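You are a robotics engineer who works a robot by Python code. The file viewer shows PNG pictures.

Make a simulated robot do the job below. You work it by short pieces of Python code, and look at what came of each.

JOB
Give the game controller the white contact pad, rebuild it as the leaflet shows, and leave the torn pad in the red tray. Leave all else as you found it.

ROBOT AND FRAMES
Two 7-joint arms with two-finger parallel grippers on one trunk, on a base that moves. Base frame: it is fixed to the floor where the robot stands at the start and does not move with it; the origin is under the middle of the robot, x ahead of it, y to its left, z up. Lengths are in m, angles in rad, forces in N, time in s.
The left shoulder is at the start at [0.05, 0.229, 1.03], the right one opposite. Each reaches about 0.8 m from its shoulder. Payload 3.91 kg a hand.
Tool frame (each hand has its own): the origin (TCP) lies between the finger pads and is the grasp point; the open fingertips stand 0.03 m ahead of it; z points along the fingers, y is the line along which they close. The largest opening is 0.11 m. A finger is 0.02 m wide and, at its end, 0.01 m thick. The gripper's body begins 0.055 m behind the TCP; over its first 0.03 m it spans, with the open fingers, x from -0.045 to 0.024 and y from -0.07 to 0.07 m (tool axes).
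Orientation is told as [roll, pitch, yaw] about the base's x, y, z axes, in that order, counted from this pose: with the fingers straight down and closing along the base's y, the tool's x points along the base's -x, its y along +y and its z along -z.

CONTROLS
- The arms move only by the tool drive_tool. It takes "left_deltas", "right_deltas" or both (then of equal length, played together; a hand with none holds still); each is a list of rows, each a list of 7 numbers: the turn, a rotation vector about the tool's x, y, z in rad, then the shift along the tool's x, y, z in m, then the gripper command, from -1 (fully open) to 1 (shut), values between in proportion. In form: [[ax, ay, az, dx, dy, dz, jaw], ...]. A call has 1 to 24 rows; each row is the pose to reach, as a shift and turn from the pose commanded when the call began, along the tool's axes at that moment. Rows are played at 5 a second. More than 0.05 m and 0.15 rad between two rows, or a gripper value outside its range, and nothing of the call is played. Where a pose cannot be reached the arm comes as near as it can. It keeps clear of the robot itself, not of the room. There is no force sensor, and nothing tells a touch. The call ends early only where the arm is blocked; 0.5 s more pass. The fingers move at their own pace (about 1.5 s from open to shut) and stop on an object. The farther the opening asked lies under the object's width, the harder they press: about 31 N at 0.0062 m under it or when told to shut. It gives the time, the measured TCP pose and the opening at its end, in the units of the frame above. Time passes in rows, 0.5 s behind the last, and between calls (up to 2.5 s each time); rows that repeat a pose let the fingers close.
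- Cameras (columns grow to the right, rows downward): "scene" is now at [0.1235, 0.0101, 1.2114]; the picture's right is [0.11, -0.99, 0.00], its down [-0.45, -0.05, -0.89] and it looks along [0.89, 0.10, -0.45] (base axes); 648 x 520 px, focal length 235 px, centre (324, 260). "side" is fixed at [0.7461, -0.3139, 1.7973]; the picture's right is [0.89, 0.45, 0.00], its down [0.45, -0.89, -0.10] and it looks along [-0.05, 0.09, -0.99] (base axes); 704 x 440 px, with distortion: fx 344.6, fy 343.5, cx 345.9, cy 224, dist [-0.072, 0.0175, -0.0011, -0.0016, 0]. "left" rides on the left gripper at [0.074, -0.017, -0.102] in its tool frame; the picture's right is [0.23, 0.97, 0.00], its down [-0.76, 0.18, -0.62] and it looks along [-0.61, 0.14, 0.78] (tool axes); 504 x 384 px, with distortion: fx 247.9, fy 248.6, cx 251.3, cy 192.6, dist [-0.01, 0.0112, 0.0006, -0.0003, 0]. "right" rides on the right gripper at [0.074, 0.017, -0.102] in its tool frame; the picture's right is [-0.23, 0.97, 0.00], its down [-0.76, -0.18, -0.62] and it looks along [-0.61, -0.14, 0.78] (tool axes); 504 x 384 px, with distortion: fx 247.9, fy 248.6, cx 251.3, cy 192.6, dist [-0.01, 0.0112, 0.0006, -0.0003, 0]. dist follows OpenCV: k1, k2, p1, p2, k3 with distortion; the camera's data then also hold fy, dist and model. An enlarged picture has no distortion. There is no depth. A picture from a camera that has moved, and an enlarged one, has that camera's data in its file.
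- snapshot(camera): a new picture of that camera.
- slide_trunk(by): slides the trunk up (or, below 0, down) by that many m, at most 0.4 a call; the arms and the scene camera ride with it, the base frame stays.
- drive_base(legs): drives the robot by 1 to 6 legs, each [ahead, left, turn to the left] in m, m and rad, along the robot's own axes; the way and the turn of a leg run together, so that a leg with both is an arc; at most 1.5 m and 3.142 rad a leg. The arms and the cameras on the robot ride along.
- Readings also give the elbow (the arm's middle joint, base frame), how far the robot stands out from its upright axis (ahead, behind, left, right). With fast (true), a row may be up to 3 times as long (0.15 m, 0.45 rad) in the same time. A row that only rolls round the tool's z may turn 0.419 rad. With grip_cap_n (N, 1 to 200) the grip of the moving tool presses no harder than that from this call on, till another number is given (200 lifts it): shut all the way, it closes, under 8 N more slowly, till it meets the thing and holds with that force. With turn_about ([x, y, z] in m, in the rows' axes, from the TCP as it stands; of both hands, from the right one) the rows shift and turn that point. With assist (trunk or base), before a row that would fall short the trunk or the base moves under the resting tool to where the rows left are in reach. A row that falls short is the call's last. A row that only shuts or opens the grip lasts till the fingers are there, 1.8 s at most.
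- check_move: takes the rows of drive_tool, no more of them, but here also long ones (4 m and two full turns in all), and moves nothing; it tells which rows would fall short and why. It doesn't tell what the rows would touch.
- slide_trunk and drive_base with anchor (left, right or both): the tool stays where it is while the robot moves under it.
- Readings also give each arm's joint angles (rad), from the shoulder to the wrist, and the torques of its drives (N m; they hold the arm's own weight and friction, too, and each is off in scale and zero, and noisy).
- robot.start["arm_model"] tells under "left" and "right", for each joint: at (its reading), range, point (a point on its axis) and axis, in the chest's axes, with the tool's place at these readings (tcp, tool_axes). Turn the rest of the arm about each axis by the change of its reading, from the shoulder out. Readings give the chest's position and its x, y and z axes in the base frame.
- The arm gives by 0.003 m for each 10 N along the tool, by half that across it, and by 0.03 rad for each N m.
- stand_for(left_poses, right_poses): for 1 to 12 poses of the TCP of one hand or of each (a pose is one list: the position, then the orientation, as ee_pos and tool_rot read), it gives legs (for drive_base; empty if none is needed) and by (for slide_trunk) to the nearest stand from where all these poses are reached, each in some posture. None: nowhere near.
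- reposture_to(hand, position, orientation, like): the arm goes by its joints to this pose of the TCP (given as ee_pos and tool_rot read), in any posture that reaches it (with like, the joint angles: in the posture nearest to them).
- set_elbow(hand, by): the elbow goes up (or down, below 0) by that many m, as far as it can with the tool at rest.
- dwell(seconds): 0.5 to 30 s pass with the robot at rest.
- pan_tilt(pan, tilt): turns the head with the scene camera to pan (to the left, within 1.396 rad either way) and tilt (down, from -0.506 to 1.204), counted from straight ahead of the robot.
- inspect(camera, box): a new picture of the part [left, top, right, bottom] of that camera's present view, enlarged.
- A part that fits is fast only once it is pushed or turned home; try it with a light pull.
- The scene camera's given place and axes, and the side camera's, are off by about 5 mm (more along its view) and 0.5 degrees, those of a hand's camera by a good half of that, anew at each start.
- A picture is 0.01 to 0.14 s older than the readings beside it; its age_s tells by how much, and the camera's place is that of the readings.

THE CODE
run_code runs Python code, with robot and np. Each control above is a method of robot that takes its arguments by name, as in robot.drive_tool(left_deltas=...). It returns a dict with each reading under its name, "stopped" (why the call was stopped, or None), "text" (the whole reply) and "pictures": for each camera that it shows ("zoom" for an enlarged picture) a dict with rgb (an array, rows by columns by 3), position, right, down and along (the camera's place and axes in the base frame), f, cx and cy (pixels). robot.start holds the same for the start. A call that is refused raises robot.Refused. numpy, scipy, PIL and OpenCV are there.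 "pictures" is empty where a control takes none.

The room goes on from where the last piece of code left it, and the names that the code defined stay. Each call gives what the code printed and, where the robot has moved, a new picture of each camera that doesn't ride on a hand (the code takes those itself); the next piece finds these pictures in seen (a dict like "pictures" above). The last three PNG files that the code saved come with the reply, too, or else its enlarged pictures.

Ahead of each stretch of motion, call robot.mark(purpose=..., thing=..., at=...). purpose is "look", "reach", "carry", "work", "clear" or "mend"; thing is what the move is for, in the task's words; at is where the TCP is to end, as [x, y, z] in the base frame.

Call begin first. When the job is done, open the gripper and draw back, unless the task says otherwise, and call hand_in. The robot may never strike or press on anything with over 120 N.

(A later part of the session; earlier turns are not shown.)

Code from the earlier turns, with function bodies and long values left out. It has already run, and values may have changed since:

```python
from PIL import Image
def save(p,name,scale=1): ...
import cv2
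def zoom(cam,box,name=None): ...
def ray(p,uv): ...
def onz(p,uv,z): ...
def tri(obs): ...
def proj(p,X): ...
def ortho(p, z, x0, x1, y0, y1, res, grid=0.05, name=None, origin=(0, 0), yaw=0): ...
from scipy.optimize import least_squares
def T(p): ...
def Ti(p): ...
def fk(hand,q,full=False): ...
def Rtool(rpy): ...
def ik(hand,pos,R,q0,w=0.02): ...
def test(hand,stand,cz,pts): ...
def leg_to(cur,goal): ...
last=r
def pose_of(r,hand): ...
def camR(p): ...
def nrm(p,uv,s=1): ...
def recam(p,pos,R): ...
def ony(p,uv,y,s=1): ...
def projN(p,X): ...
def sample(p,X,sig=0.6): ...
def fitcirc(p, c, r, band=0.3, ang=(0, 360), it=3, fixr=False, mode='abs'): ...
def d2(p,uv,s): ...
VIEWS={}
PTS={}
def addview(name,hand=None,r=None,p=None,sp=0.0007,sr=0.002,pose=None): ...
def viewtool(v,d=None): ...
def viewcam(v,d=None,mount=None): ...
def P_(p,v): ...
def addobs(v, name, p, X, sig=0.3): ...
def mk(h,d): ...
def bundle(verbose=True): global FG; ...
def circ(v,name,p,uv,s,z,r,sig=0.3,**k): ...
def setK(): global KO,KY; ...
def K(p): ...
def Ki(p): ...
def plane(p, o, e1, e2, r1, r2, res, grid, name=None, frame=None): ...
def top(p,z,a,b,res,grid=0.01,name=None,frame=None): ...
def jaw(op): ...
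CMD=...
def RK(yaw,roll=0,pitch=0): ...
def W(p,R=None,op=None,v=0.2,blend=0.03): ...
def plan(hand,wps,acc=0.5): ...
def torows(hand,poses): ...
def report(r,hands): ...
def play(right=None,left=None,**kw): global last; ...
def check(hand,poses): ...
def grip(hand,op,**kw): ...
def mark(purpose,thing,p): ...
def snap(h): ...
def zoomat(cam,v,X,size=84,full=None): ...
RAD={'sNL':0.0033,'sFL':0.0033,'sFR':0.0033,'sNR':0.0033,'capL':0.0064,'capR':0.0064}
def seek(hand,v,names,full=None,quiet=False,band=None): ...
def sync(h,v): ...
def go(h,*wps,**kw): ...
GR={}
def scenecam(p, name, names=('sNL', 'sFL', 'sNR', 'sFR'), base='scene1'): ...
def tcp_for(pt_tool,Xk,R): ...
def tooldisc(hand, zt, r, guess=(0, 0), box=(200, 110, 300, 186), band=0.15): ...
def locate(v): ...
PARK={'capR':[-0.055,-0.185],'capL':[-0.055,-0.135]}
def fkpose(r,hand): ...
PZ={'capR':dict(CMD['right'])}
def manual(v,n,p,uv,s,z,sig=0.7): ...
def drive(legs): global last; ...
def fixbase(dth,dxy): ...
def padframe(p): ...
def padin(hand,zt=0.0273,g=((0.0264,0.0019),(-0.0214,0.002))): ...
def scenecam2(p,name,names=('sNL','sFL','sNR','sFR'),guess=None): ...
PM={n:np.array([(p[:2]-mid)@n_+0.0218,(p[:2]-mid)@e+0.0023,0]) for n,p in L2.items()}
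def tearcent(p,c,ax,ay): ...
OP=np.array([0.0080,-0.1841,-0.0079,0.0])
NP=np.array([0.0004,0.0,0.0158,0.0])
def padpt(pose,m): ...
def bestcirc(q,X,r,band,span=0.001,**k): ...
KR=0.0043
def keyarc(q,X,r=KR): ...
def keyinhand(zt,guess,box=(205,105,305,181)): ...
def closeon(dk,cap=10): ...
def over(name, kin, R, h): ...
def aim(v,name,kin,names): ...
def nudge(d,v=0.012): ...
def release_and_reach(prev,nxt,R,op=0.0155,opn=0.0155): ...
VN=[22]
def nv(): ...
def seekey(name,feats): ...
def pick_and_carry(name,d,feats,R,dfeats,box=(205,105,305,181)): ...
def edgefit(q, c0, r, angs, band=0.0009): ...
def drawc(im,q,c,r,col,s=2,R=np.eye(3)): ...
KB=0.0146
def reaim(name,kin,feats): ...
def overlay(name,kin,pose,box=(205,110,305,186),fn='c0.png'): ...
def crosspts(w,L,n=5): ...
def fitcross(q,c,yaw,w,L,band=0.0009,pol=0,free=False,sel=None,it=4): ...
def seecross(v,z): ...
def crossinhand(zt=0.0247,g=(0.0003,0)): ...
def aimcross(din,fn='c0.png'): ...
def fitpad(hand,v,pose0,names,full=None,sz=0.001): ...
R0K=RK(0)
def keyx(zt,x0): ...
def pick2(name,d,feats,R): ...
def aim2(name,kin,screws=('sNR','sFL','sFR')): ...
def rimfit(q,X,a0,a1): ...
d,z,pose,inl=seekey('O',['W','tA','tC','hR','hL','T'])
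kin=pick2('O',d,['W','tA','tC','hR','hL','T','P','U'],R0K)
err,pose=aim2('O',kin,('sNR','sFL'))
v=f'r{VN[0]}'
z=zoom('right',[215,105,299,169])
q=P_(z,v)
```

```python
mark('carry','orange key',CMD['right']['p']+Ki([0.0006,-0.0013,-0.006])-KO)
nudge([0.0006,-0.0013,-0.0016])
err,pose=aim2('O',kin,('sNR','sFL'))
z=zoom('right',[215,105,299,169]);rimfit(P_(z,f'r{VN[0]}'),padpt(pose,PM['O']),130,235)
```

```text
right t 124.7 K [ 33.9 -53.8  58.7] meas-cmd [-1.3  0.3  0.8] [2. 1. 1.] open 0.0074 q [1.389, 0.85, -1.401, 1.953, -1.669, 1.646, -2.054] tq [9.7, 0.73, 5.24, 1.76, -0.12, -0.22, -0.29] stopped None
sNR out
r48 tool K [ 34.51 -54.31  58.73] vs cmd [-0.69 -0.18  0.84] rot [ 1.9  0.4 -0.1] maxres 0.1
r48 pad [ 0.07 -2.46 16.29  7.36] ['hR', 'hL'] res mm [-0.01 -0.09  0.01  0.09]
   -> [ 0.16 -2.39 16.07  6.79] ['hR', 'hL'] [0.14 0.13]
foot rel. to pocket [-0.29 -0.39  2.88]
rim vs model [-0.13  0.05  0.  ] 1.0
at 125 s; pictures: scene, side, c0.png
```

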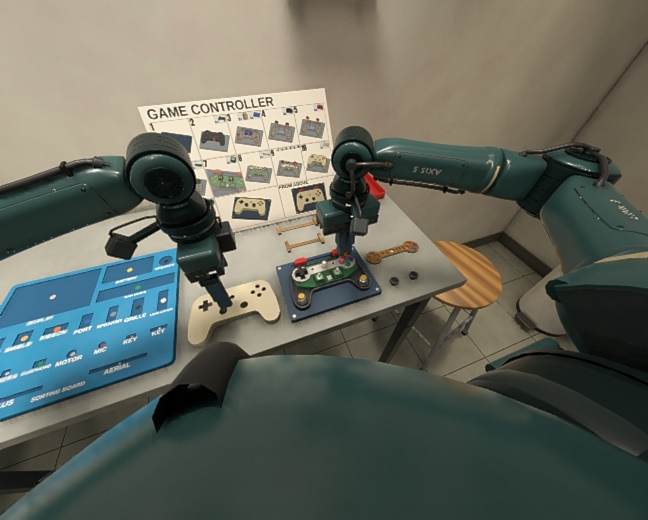

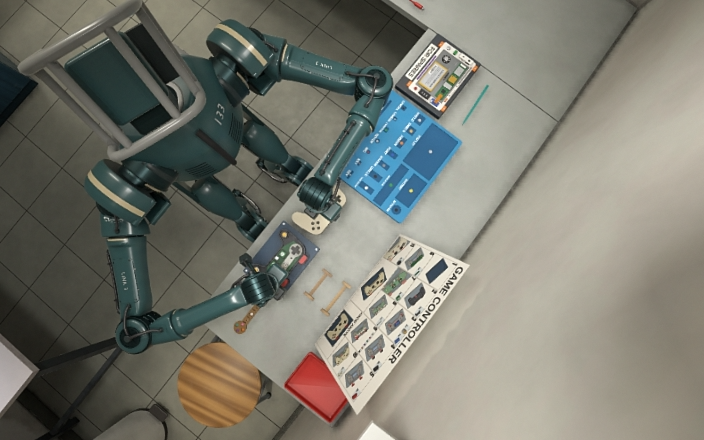

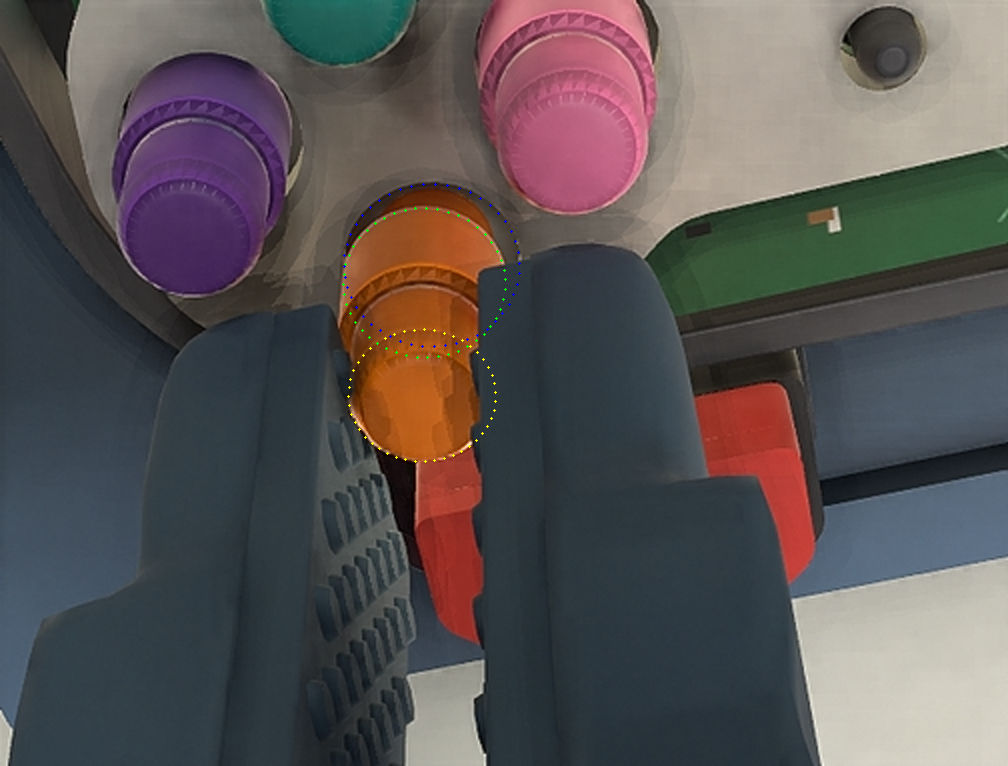

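```python
nudge([0.00015,0.0003,-0.0059],v=0.01)
err,pose=aim2('O',kin,('sFL',))
```

```text
right t 125.7 K [ 36.1 -52.2  53.3] meas-cmd [0.8 1.6 1.3] [3. 3. 1.] open 0.0074 q [1.379, 0.845, -1.407, 1.944, -1.679, 1.635, -2.058] tq [9.26, 1.02, 4.78, 1.57, -0.06, -0.2, -0.13] stopped None
r49 tool K [ 36.3  -52.95  52.85] vs cmd [0.96 0.88 0.86] rot [1.7 2.7 0.4] maxres 0.1
r49 pad [ 0.38 -2.16 15.92 18.12] ['hR', 'hL'] res mm [ 0.01 -0.02 -0.01  0.02]
   -> [ 0.4  -2.15 15.88 18.08] ['hR', 'hL'] [0.03 0.03]
foot rel. to pocket [ 0.59  0.37 -2.8 ]
at 126 s; pictures: scene, side, c0.png
```

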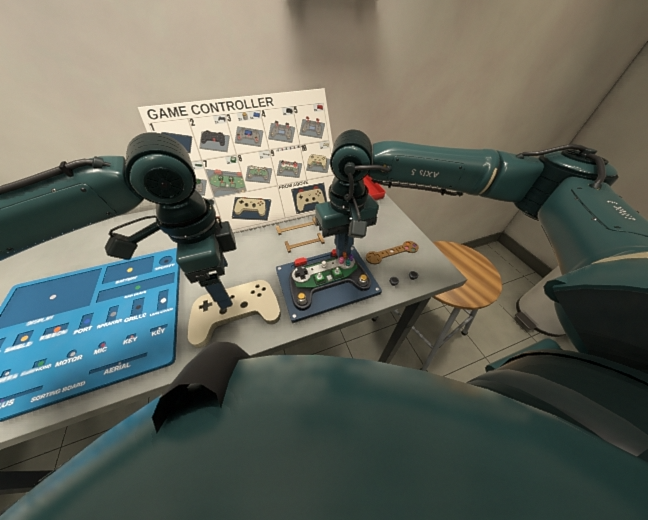

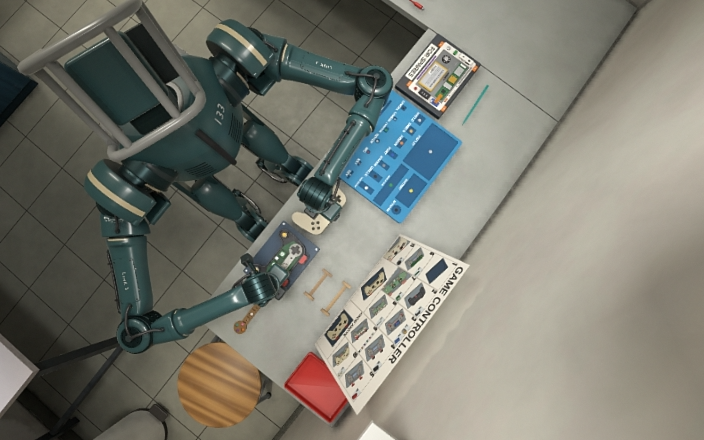

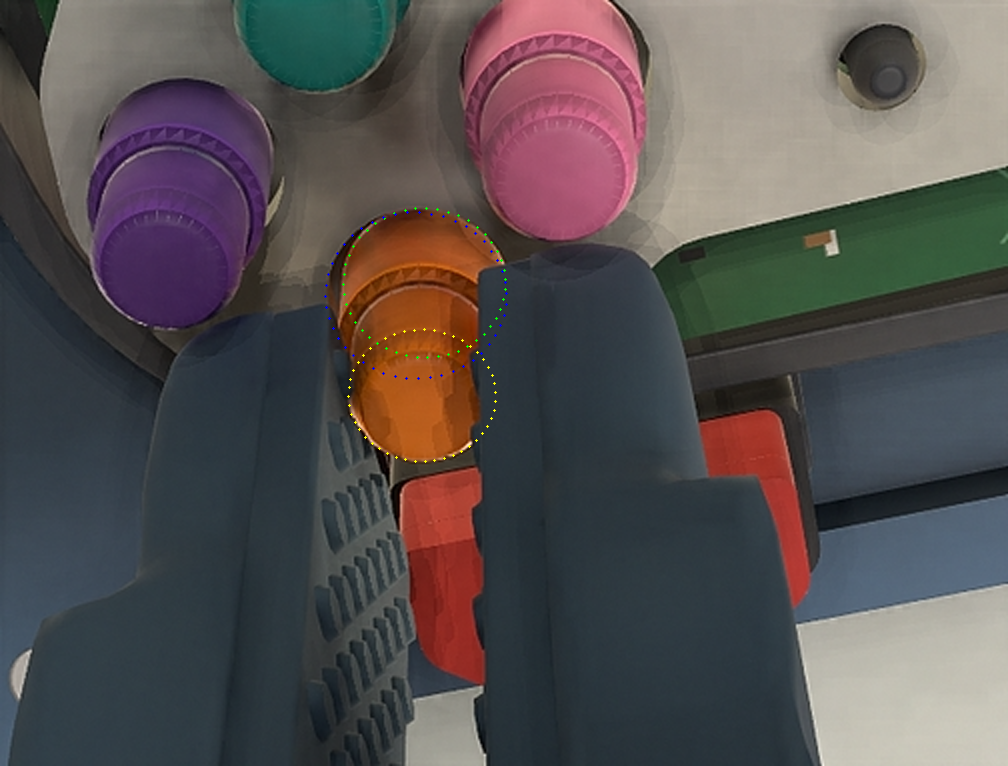

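```python
print({k:np.round(np.array(v)*1000,2) for k,v in PM.items()})
print({k:np.round(K(v)*1000,2) for k,v in PTS.items()});print(RAD)
print(PZ,GR,PARK,KB)
sync('right',f'r{VN[0]}')
p=CMD['right']['p'].copy()
end=Ki([-0.005,-0.085,0.10])
mark('clear','orange key',end)
grip('right',0.0155)
go('right',W(p+[0,0,0.022],v=0.06,blend=0.01),W(end,op=0.022,v=0.15))
full=snap('right');save(full,'a.png',2)
```

```text
{'hL': array([21.8 , 26.16,  0.  ]), 'hR': array([ 21.8 , -21.56,   0.  ]), 'W': array([20.84,  0.33,  0.  ]), 'P': array([ 17.9 , -40.37,   0.  ]), 'U': array([ 17.9 , -62.95,   0.  ]), 'O': array([ 29.2 , -51.66,   0.  ]), 'T': array([  6.6 , -51.66,   0.  ]), 'tA': array([ 19.77, -12.84,   0.  ]), 'tB': array([ 19.92, -30.8 ,   0.  ]), 'tC': array([19.6 , 15.09,  0.  ]), 'D': array([17.76, 52.06,  0.  ])}
{'sNL': array([-62.84,  89.94,   0.03]), 'sFL': array([62.84, 89.78,  0.05]), 'sFR': array([ 62.85, -89.86,   0.01]), 'sNR': array([-62.85, -89.87,  -0.09]), 'capL': array([-5.91, 20.06, 40.93]), 'capR': array([ -5.96, -19.97,  40.97]), 'hL': array([-6.25, 20.14, 26.23]), 'hR': array([ -6.58, -19.93,  26.09]), 'dL': array([-5.63, 19.89, 21.  ]), 'dR': array([ -6.04, -19.8 ,  21.03]), 'mL': array([-37.45,  67.68,  19.92]), 't1': array([ 11.32, -11.66,  15.7 ]), 't2': array([ 29.08, -14.55,  15.55]), 't3': array([ 11.5 , -29.73,  15.8 ]), 't4': array([11.08, 16.21, 15.86]), 't5': array([28.87, 13.52, 15.69]), 'pinL': array([22.05, 26.18, 17.94]), 'pinR': array([ 21.64, -21.62,  17.65])}
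{'sNL': 0.0033, 'sFL': 0.0033, 'sFR': 0.0033, 'sNR': 0.0033, 'capL': 0.0064, 'capR': 0.0064, 'hL': 0.008, 'hR': 0.008, 'dL': 0.0059, 'dR': 0.0059, 'mL': 0.006}
{'capR': {'p': array([ 0.4865, -0.5794,  0.784 ]), 'R': array([[-0.9823,  0.1875,  0.    ],
       [ 0.1875,  0.9823,  0.    ],
       [ 0.    ,  0.    , -1.    ]]), 'op': 0.0}, 'capL': {'p': array([ 0.4959, -0.5302,  0.7841]), 'R': array([[-0.9822,  0.1877,  0.    ],
       [ 0.1877,  0.9822, -0.    ],
       [-0.    , -0.    , -1.    ]]), 'op': 0.0}, 'shell': {'p': array([ 0.6214, -0.2161,  0.7837]), 'R': array([[ 0.1884,  0.9821,  0.    ],
       [ 0.9821, -0.1884,  0.    ],
       [ 0.    ,  0.    , -1.    ]]), 'op': 0.0}, 'pad': {'p': array([ 0.5698, -0.595 ,  0.7832]), 'R': array([[ 0.1884,  0.9821,  0.    ],
       [ 0.9821, -0.1884,  0.    ],
       [ 0.    ,  0.    , -1.    ]]), 'op': 0.0}} {'capR': {'cmd': {'p': array([ 0.5658, -0.4262,  0.8239]), 'R': array([[-0.9823,  0.1875,  0.    ],
       [ 0.1875,  0.9823,  0.    ],
       [ 0.    ,  0.    , -1.    ]]), 'op': 0.0}, 'view': 'r2'}, 'shell': {'cmd': {'p': array([ 0.5844, -0.4093,  0.8062]), 'R': array([[ 0.1884,  0.9821,  0.    ],
       [ 0.9821, -0.1884,  0.    ],
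       [ 0.    ,  0.    , -1.    ]]), 'op': 0.0}, 'view': 'l4'}, 'oldpad': {'cmd': {'p': array([ 0.5957, -0.4115,  0.8066]), 'R': array([[ 0.1884,  0.9821,  0.    ],
       [ 0.9821, -0.1884,  0.    ],
       [ 0.    ,  0.    , -1.    ]]), 'op': 0.0}, 'view': 'r13'}} {'capR': [-0.055, -0.185], 'capL': [-0.055, -0.135], 'shell': [np.float64(0.009306547774210704), 0.197], 'pad': [0.03, -0.185]} 0.0146
sync [0.96 0.88 0.86] [1.7 2.7 0.4]
right t 126.3 K [ 37.  -50.7  52.8] meas-cmd [ 0.6  2.2 -0. ] [2. 3. 1.] open 0.0156 q [1.377, 0.845, -1.408, 1.944, -1.681, 1.634, -2.058] tq [9.56, 0.51, 5.54, 1.54, -0.1, -0.15, -0.19] stopped None
right t 127.9 K [ -5.1 -84.9  98.5] meas-cmd [-0.1  0.1 -1.5] [ 2. -2. -0.] open 0.0223 q [1.438, 1.011, -1.33, 2.124, -1.567, 1.714, -2.039] tq [8.43, 0.84, 5.11, 0.52, -0.03, -0.05, -0.19] stopped None
at 128 s; pictures: scene, side, a.png
```

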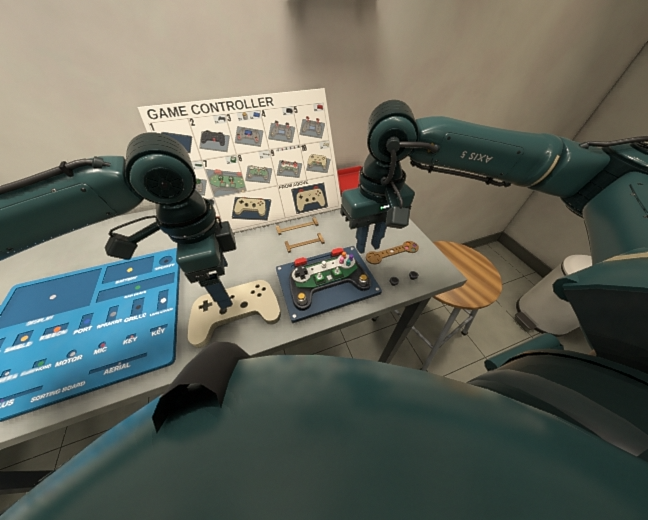

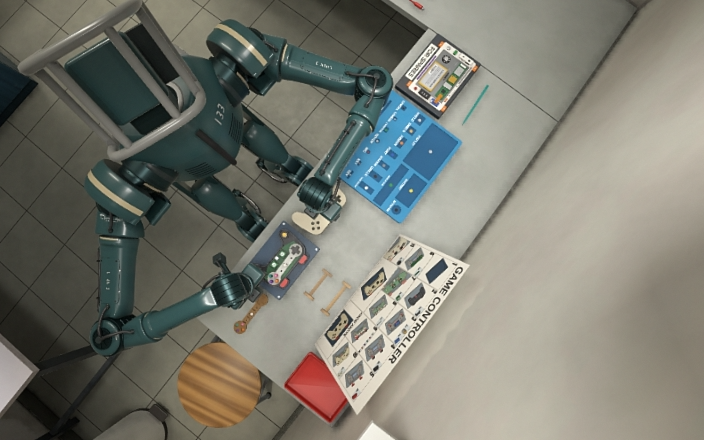

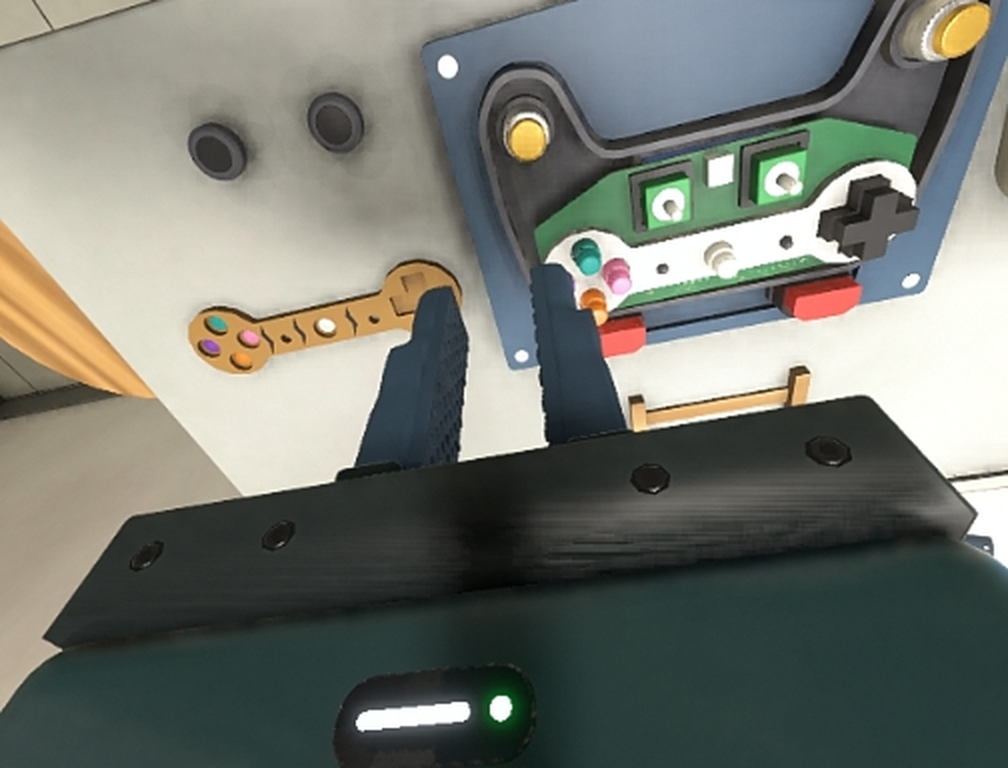

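```python
v=nv();seek('right',v,['sNR','sFR','sFL'],full,band=0.4);locate(v)
NOW={}
for n in ('dL','dR'):
    z=zoomat('right',v,PTS[n],full=full);q=P_(z,v);o=bestcirc(q,PTS[n]+Ki([0,-0.0015,0])-KO,0.0059,0.15);print(n,np.round(K(o[0])*1000,2),o[1:]);NOW[n]=o[0]
z=zoom('right',[262,80,388,176]);save(z,'a.png',2)
z2=zoom('right',[350,60,476,156]);save(z2,'b.png',2)
fl=snap('left');save(fl,'c.png',2)
print(list(VIEWS.keys()))
```

```text
r50 sNR [0.17 0.83 0.  ] 3.29 1.0
r50 sFR [0.14 0.81 0.  ] 3.35 1.0
r50 sFL [0.2  0.82 0.  ] 3.42 1.0
r50 tool K [ -5.24 -85.67  98.57] vs cmd [-0.24 -0.67 -1.43] rot [ 1.2 -2.1 -0.2] maxres 0.1
dL [-5.43 17.93 21.  ] (np.float64(0.005798606496467964), 1.7705383291780497e-05, 0.9)
dR [ -5.35 -21.55  21.03] (np.float64(0.005781621058497239), 2.002239750026162e-05, 0.8777777777777778)
['side', 'scene1', 'r0', 'r1', 'r2', 'r3', 'sc_a', 'r4', 'l0', 'l1', 'r5', 'r6', 'r7', 'l2', 'r8', 'sc_b', 'l3', 'l4', 'sc_c', 'l5', 'r9', 'r10', 'sc_d', 'r11', 'r12', 'r13', 'r14', 'l6', 'r15', 'l7', 'sc_base', 'sc_e', 'l8', 'sc_f', 'r16', 'r17', 'r18', 'r19', 'sc_g', 'r20', 'r21', 'r23', 'r24', 'r25', 'r26', 'r27', 'r28', 'r29', 'r30', 'r31', 'r32', 'r33', 'r34', 'r35', 'r36', 'r37', 'r38', 'r39', 'r40', 'r41', 'r42', 'r43', 'r44', 'r45', 'r46', 'r47', 'r48', 'r49', 'r50']
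at 128 s; pictures: a.png, b.png, c.png
```

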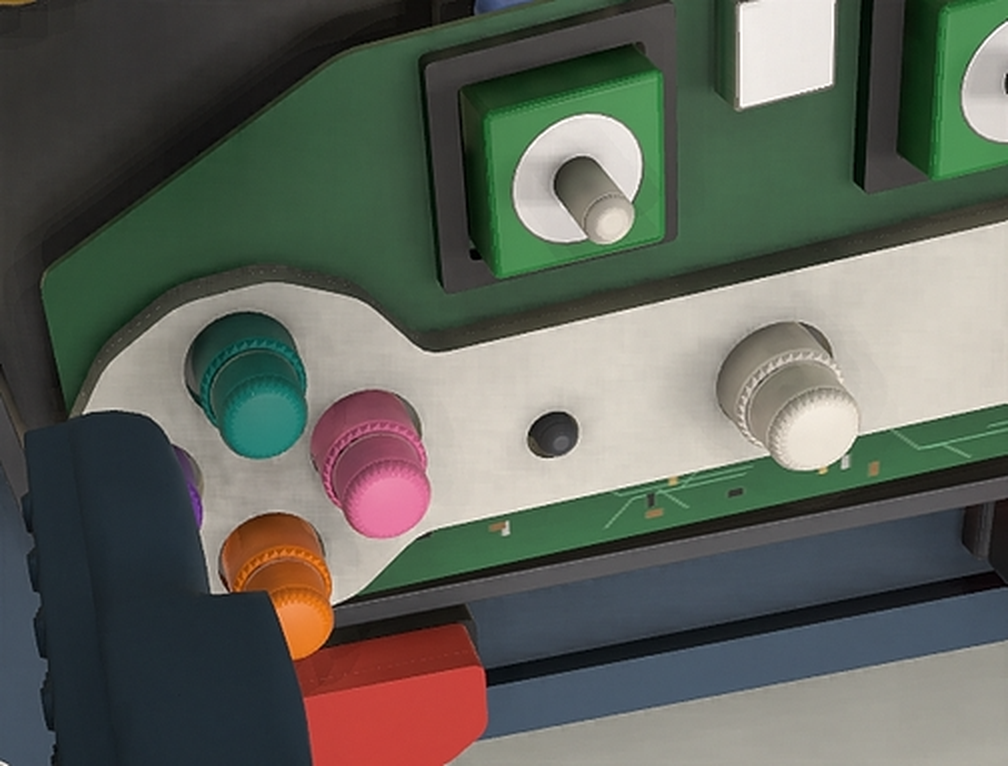

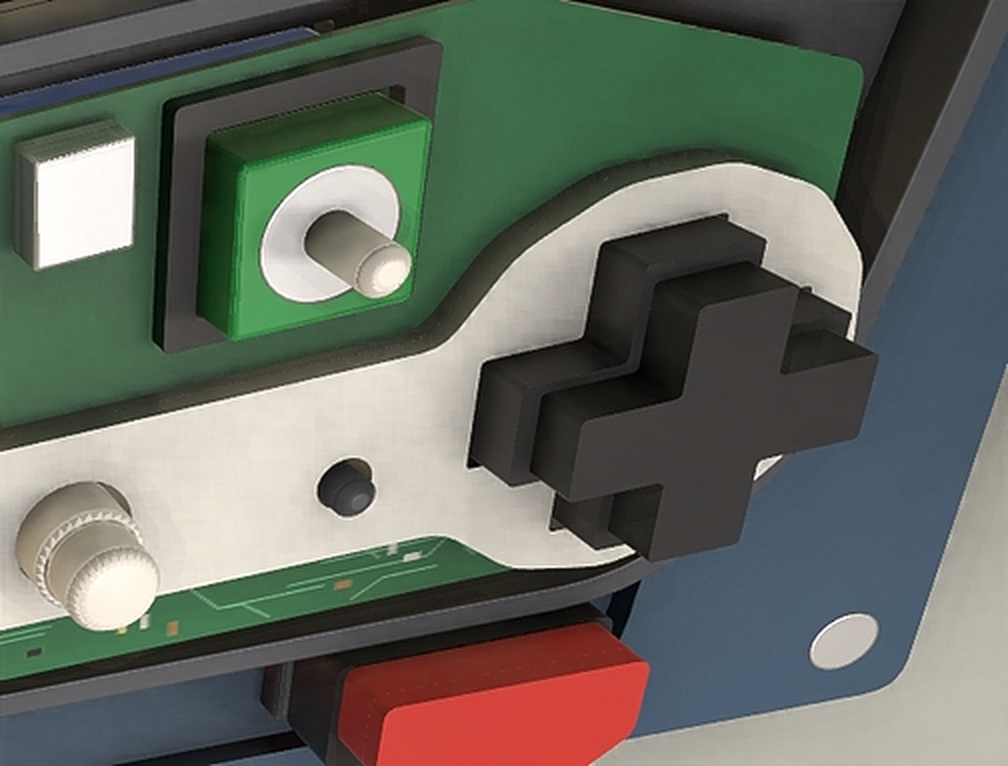

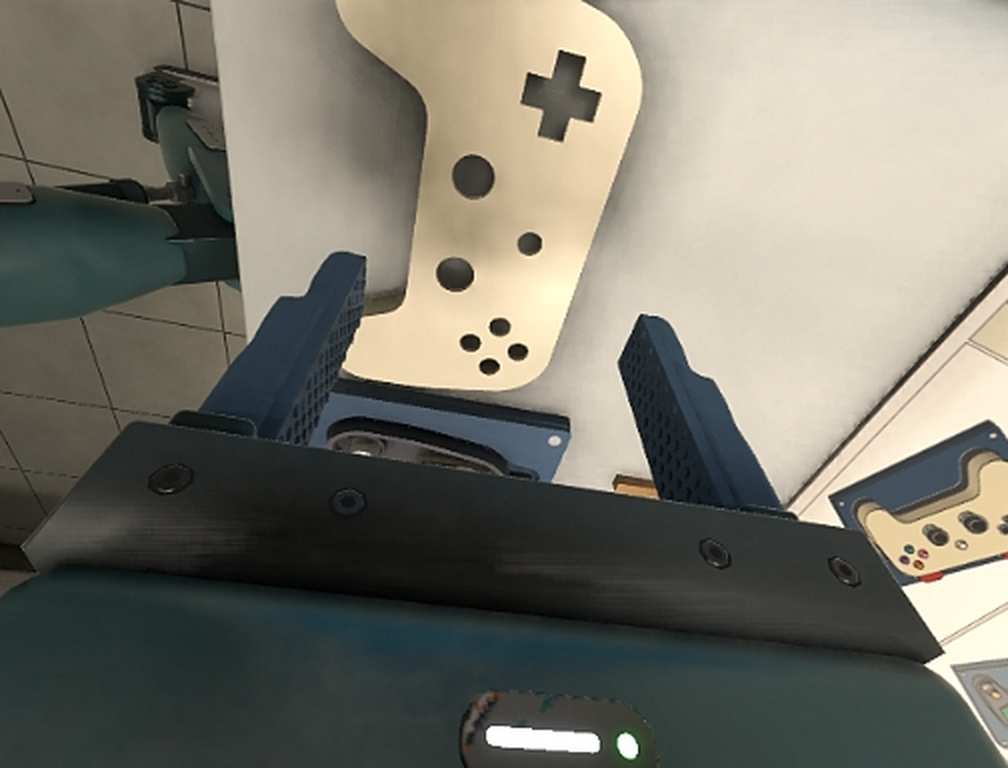

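```python
print([k for k in last.keys()])
addview('l9','left',last);seek('left','l9',['sFL'],fl,band=0.4);locate('l9')
ql=P_(fl,'l9')
zs=0.00365
for n,uv in dict(hL=(473,177),hR=(455,274),W=(529,244),P=(500,327),T=(470,343),O=(518,352),U=(489,367),D=(561,96)).items():
    X=onz(ql,np.array(uv)/2,KO[2]+zs);print(n,np.round(K(X)*1000,2))
```

```text
['stopped', 'text', 'time', 'left_ee_pos', 'left_tool_rot', 'left_opening', 'left_joint angles', 'left_joint torques', 'left_elbow', 'right_ee_pos', 'right_tool_rot', 'right_opening', 'right_joint angles', 'right_joint torques', 'right_elbow', "right joints allow a turn about the tool's z of", 'trunk travel left (down, up)', 'robot x, y, heading', 'stands out', 'chest position', 'chest axes', 'head pan, tilt', 'pictures']
l9 sFL [ 1.03 -1.19  0.  ] 3.39 1.0
l9 tool K [  9.31 194.49  90.18] vs cmd [ 0.01 -2.51  0.18] rot [ 6.   0.6 -1.1] maxres 0.1
hL [ -6.43 216.47   3.65]
hR [ -6.5  176.83   3.65]
W [ 20.2  196.23   3.65]
P [ 17.39 155.94   3.65]
T [  5.86 144.56   3.65]
O [ 28.52 144.61   3.65]
U [ 17.16 133.18   3.65]
D [ 17.51 248.65   3.65]
at 128 s; pictures: 562_zoom.png
```

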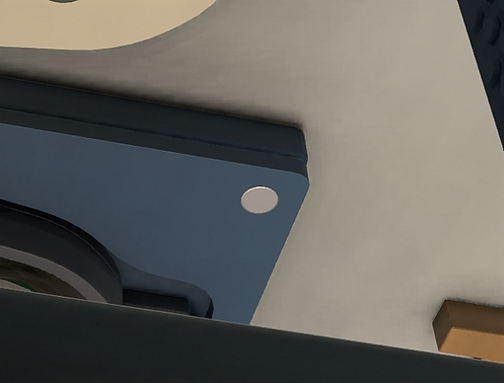

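```python
rough=dict(hL=(-6.43,216.47),hR=(-6.5,176.83),W=(20.2,196.23),P=(17.39,155.94),T=(5.86,144.56),O=(28.52,144.61),U=(17.16,133.18),D=(17.51,248.65))
SH={};ims=[]
for n,ab in rough.items():
    X=Ki([ab[0]/1000,ab[1]/1000,zs]);z=zoomat('left','l9',X,full=fl);q=P_(z,'l9')
    if n=='D':
        o=fitcross(q,X,KY,0.0052,0.0155,band=0.0015,free=True,pol=1);print(n,np.round(K(o[0])*1000,2),o[1]-KY,o[2:]);SH[n]=o[0];SHc=o;save(z,'c.png',2)
    else:
        r=0.008 if n[0]=='h' else 0.0048
        o=bestcirc(q,X,r,0.2,mode='up');print(n,np.round(K(o[0])*1000,2),o[1:]);SH[n]=o[0]
        if n=='P':save(z,'b.png',2)
print(KR,KB)
# key tops
KT={}
for n in ('W','P','T','O','U'):
    X=padpt(pose,PM[n]);X[2]=KO[2]+0.0158-0.003+KB
    z=zoomat('right','r50',X,full=full);q=P_(z,'r50');o=keyarc(q,X);print(n,np.round(K(o[0])*1000,2),o[1]);KT[n]=o[0]
X=padpt(pose,PM['D']);print(K(X))
```

```text
hL [ -6.35 216.76   3.65] (np.float64(0.007562277394861513), 8.887450144229748e-05, 0.8777777777777778)
hR [ -6.5  176.56   3.65] (np.float64(0.007926334422969873), 1.3354880066559702e-05, 0.9444444444444444)
W [ 20.39 196.3    3.65] (np.float64(0.004949026684959818), 1.2247455226804555e-05, 0.9888888888888889)
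P [ 17.23 155.91   3.65] (np.float64(0.004952533196351506), 2.0191442496097622e-05, 1.0)
T [  5.92 144.68   3.65] (np.float64(0.004939525272919825), 2.4315417355321757e-05, 1.0)
O [ 28.36 144.57   3.65] (np.float64(0.004942069043587177), 1.9657550793851248e-05, 1.0)
U [ 17.08 133.42   3.65] (np.float64(0.004942982731720331), 2.4587505418539445e-05, 1.0)
D [ 17.64 247.97   3.65] -0.005285705945213576 (np.float64(0.0047602862485930835), np.float64(0.015431581602144083), 0.75)
0.0043 0.0146
W [21.58 -1.59 27.4 ] 0.9111111111111111
P [ 19.63 -42.11  27.4 ] 1.0
T [  8.26 -52.94  27.4 ] 1.0
O [ 31.54 -52.78  27.4 ] 0.7222222222222222
U [ 19.52 -65.57  27.4 ] 0.5666666666666667
[0.0172 0.0502 0.0159]
at 128 s; pictures: b.png, c.png
```

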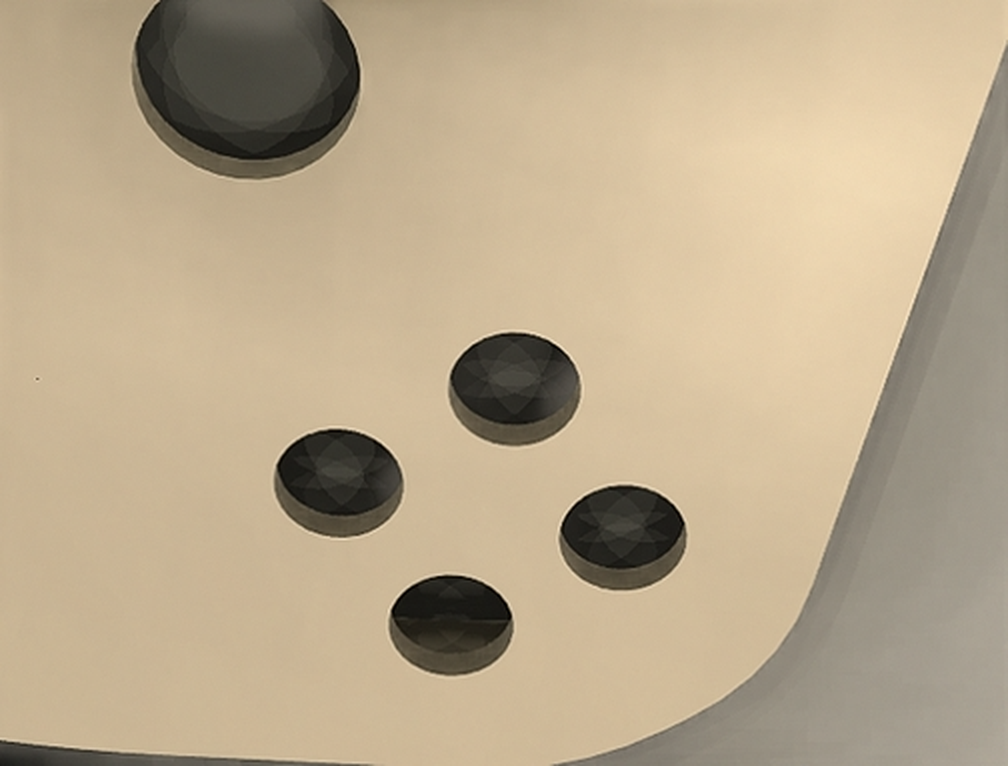

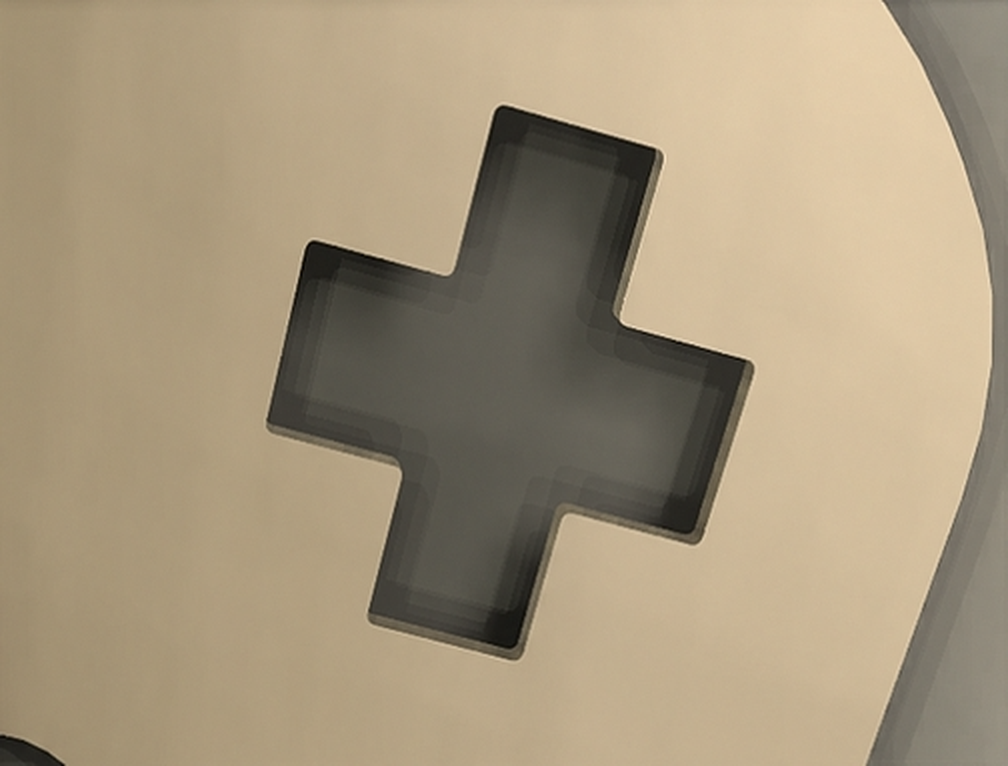

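```python
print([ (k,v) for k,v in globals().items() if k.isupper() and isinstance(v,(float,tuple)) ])
pose,ob=fitpad('right','r50',np.array([0.0005,-0.0019,0.0158,0.008]),['hR','hL'],full,sz=0.0002)
X=padpt(pose,PM['D']);X[2]=KO[2]+0.028
z=zoomat('right','r50',X,full=full);q=P_(z,'r50')
for zz in (0.027,0.028,0.029):
    # first guess from the four arm ends
    X[2]=KO[2]+zz
    o=fitcross(q,X,KY+0.008,0.0042,0.0148,band=0.0016,free=True);print(zz,np.round(K(o[0])*1000,2),o[1]-KY,o[2:])
im=np.array(Image.fromarray(z['rgb']).resize((1008,768),Image.LANCZOS))
Pp,N=crosspts(o[2],o[3]);c,s=np.cos(o[1]),np.sin(o[1]);Pp=o[0][:2]+Pp@np.array([[c,-s],[s,c]]).T
for u in projN(q,np.c_[Pp,np.full(len(Pp),o[0][2])]): cv2.circle(im,(int(u[0]*2+.5),int(u[1]*2+.5)),2,(255,255,0),-1)
Image.fromarray(im).save('a.png')
z=zoom('right',[262,100,388,196]);q=P_(z,'r50');im=np.array(Image.fromarray(z['rgb']).resize((1008,768),Image.LANCZOS))
for n in KT: drawc(im,q,KT[n],KR,(255,255,0));drawc(im,q,padpt(pose,PM[n]),0.0056,(0,0,255));print(n,'pocket',np.round(K(padpt(pose,PM[n]))*1000,2))
Image.fromarray(im).save('b.png')
```

```text
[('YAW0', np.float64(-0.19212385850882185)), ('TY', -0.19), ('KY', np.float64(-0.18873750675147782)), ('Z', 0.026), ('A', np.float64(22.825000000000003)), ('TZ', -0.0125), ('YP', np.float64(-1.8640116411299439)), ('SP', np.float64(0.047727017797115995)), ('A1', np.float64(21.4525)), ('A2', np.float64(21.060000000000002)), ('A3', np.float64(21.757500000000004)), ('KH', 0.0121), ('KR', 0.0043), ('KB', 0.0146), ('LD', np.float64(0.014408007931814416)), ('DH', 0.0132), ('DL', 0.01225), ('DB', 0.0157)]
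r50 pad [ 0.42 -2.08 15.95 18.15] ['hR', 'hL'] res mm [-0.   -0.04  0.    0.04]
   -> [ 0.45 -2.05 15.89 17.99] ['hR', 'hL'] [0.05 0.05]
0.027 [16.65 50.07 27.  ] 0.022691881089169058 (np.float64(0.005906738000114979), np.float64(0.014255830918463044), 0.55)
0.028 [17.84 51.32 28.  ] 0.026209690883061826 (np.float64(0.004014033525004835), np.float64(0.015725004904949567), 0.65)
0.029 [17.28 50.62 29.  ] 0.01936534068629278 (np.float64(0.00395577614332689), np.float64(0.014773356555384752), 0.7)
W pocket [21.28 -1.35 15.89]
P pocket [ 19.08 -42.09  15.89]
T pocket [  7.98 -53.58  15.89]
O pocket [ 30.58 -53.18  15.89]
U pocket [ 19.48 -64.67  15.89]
at 128 s; pictures: a.png, b.png
```

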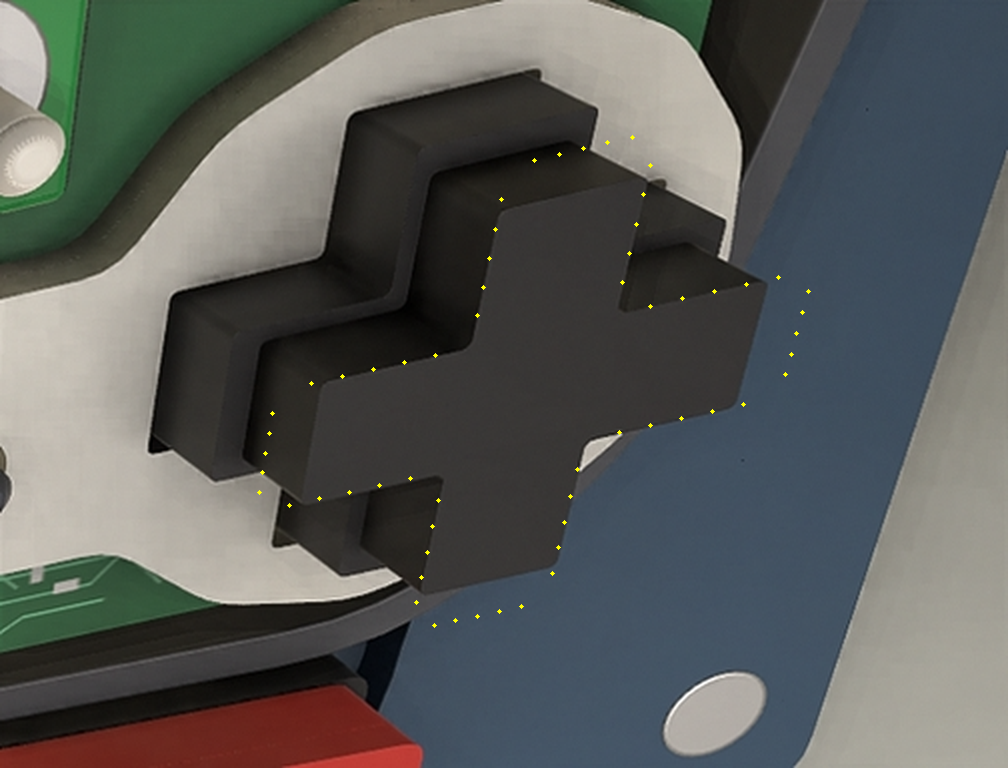

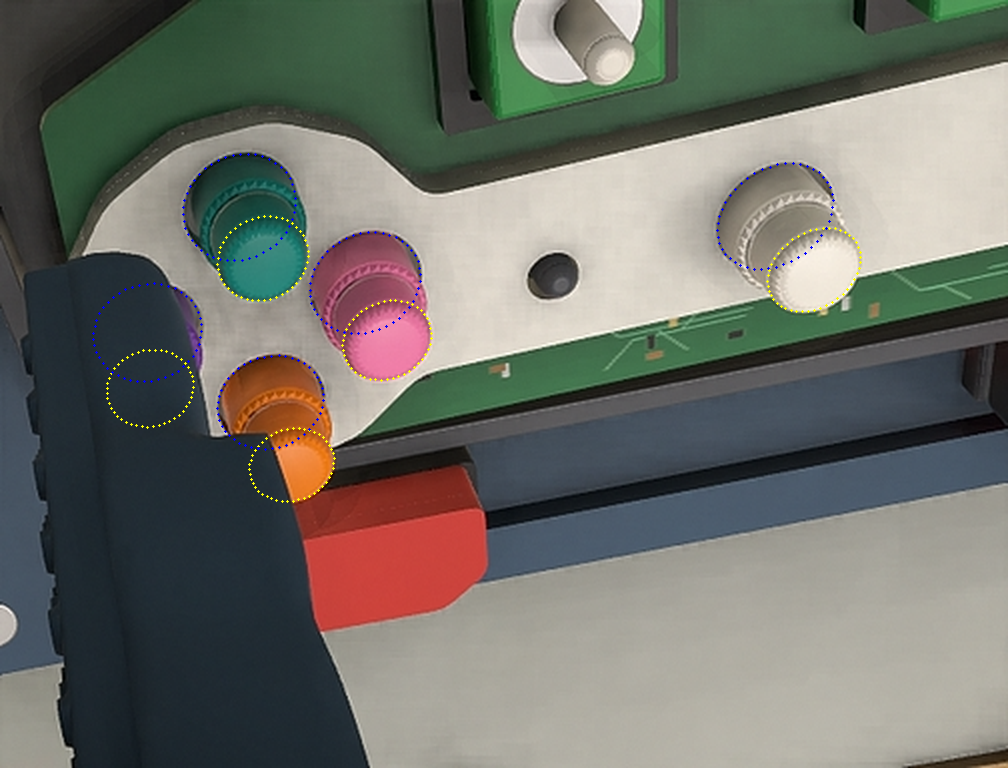

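```python
X[2]=KO[2]+0.0286
z=zoomat('right','r50',X,full=full);q=P_(z,'r50')
o=fitcross(q,Ki([0.0174,0.0508,0.0286]),KY+0.02,0.00395,0.01225,band=0.0008,free=True);print(np.round(K(o[0])*1000,2),o[1]-KY,o[2:]);KT['D']=o[0]
zA=zoom('right',[230,10,398,138]);zB=zoom('right',[336,0,504,128]);zC=zoom('right',[290,80,458,208])
top(P_(zA,'r50'),0.0092,(-0.065,0.02),(-0.09,0.02),0.0001,grid=0.005,name='a.png')
top(P_(zB,'r50'),0.0092,(-0.065,0.02),(-0.02,0.09),0.0001,grid=0.005,name='b.png')
top(P_(zC,'r50'),0.0092,(0.0,0.07),(-0.06,0.06),0.0001,grid=0.005,name='c.png')
```

```text
[17.45 50.89 28.6 ] 0.021775806092191957 (np.float64(0.004018585170849455), np.float64(0.012293589388031914), 0.9166666666666666)
at 128 s; pictures: a.png, b.png, c.png
```

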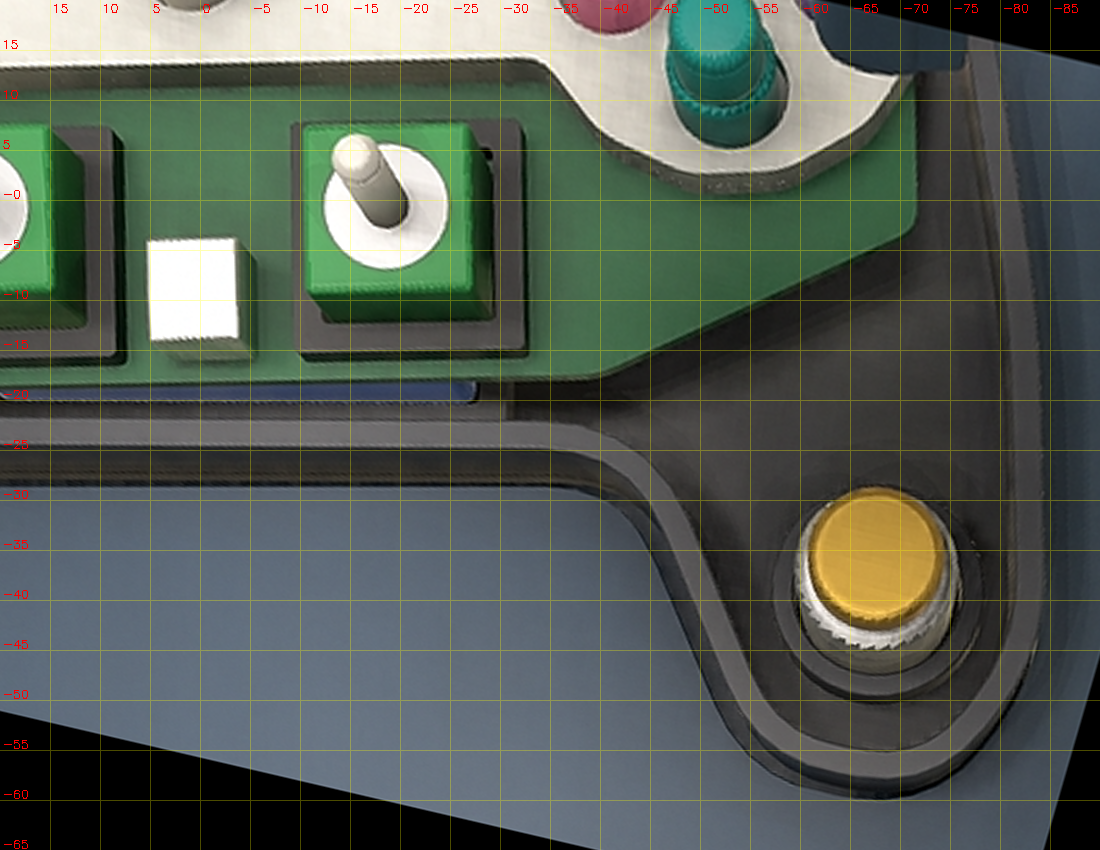

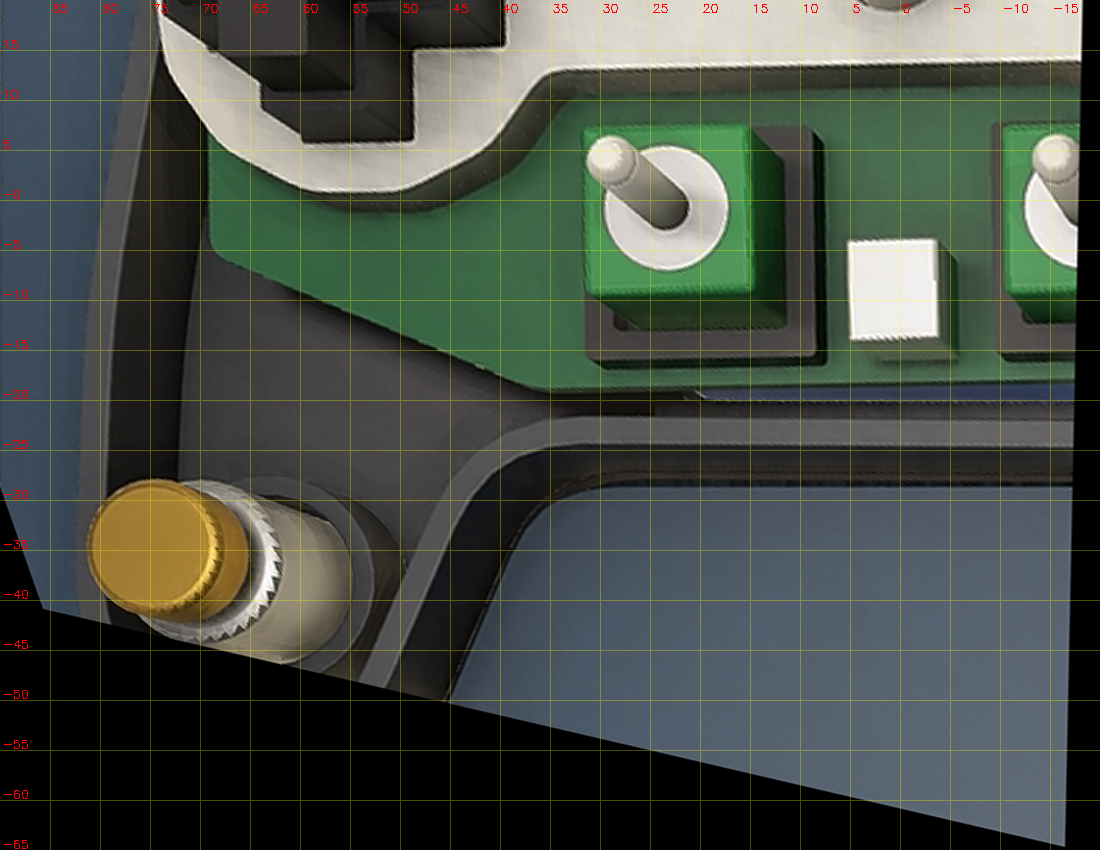

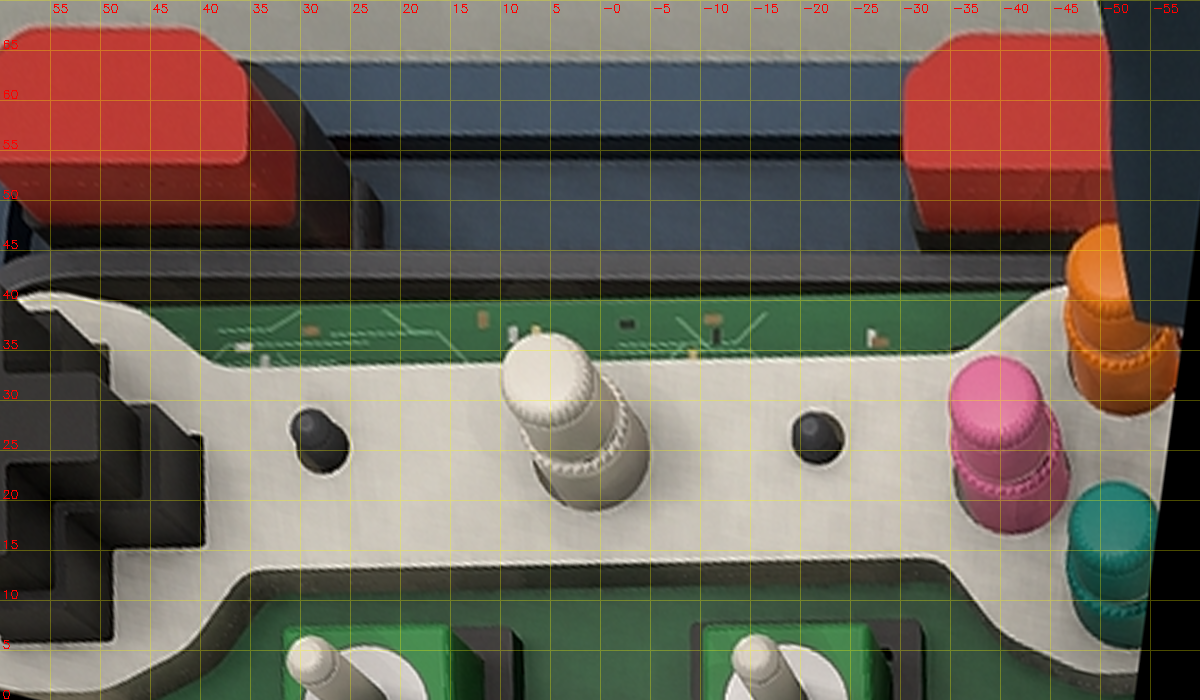

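```python
def linefit(q,z,axis,c0,rng,pol,band=0.001,n=40):
    # edge near K-coordinate c0 along 'axis' (0: a=const,1: b=const); pol +1: brighter toward + side
    s=np.linspace(*rng,n);t=np.linspace(-band,band,81)
    X=np.zeros((n,81,3));X[...,axis]=c0+t[None];X[...,1-axis]=s[:,None];X[...,2]=z
    S=sample(q,Ki(X));G=np.gradient(S,axis=1);g=np.linalg.norm(G,axis=-1) if pol==0 else pol*G.sum(-1)
    e=c0+t[g.argmax(1)];m=np.mean(rng)
    r=least_squares(lambda x:e-(x[0]+x[1]*(s-m)),[np.median(e),0],loss='cauchy',f_scale=0.00005,x_scale=1e-3)
    return round(r.x[0]*1000,2),round(r.x[1]*1000,1),round(float((np.abs(r.fun)<0.0001).mean()),2)
qA,qB,qC=[P_(z,'r50') for z in (zA,zB,zC)]
print('near rim inner',linefit(qA,0.0092,0,-0.0219,(-0.032,0.0),-1),linefit(qB,0.0092,0,-0.0218,(-0.005,0.028),-1))
print('near rim outer',linefit(qA,0.0092,0,-0.0245,(-0.032,0.0),1),linefit(qB,0.0092,0,-0.0245,(-0.005,0.028),1))
print('far rim outer',linefit(qC,0.0092,0,0.0447,(-0.028,0.02),0),'inner',linefit(qC,0.0092,0,0.042,(-0.035,0.04),1))
print('right outer',linefit(qA,0.0092,1,-0.0843,(-0.038,-0.028),0),'inner',linefit(qA,0.0092,1,-0.0815,(-0.038,-0.028),-1))
print('left outer',linefit(qB,0.0092,1,0.0822,(-0.028,-0.02),0),'inner',linefit(qB,0.0092,1,0.0794,(-0.028,-0.02),1))
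print('right outer',linefit(qA,0.0092,1,-0.0840,(-0.028,-0.02),0),'inner',linefit(qA,0.0092,1,-0.0812,(-0.028,-0.02),-1))
zl=zoom('left',[170,40,338,168]);zl2=zoom('left',[150,100,318,228])
top(P_(zl,'l9'),zs,(-0.04,0.055),(0.15,0.26),0.0001,grid=0.005,name='a.png')
top(P_(zl2,'l9'),zs,(-0.065,0.055),(0.10,0.21),0.0001,grid=0.005,name='b.png')
q=P_(zl,'l9')
print('shell near',linefit(q,zs,0,-0.0252,(0.17,0.225),1,band=0.002),'far',linefit(q,zs,0,0.0440,(0.17,0.235),0,band=0.002))
```

```text
near rim inner (np.float64(-22.12), np.float64(4.7), 0.8) (np.float64(-21.75), np.float64(7.4), 0.6)
near rim outer (np.float64(-24.67), np.float64(3.3), 0.82) (np.float64(-24.56), np.float64(6.6), 0.6)
far rim outer (np.float64(44.64), np.float64(3.7), 0.42) inner (np.float64(42.0), np.float64(3.1), 0.57)
right outer (np.float64(-84.32), np.float64(28.3), 0.68) inner (np.float64(-80.83), np.float64(-25.5), 0.53)
left outer (np.float64(81.96), np.float64(-11.6), 0.57) inner (np.float64(79.13), np.float64(-39.8), 0.53)
right outer (np.float64(-84.08), np.float64(11.8), 0.7) inner (np.float64(-81.36), np.float64(31.0), 0.82)
shell near (np.float64(-25.37), np.float64(5.1), 0.97) far (np.float64(44.19), np.float64(5.3), 0.97)
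at 128 s; pictures: a.png, b.png
```

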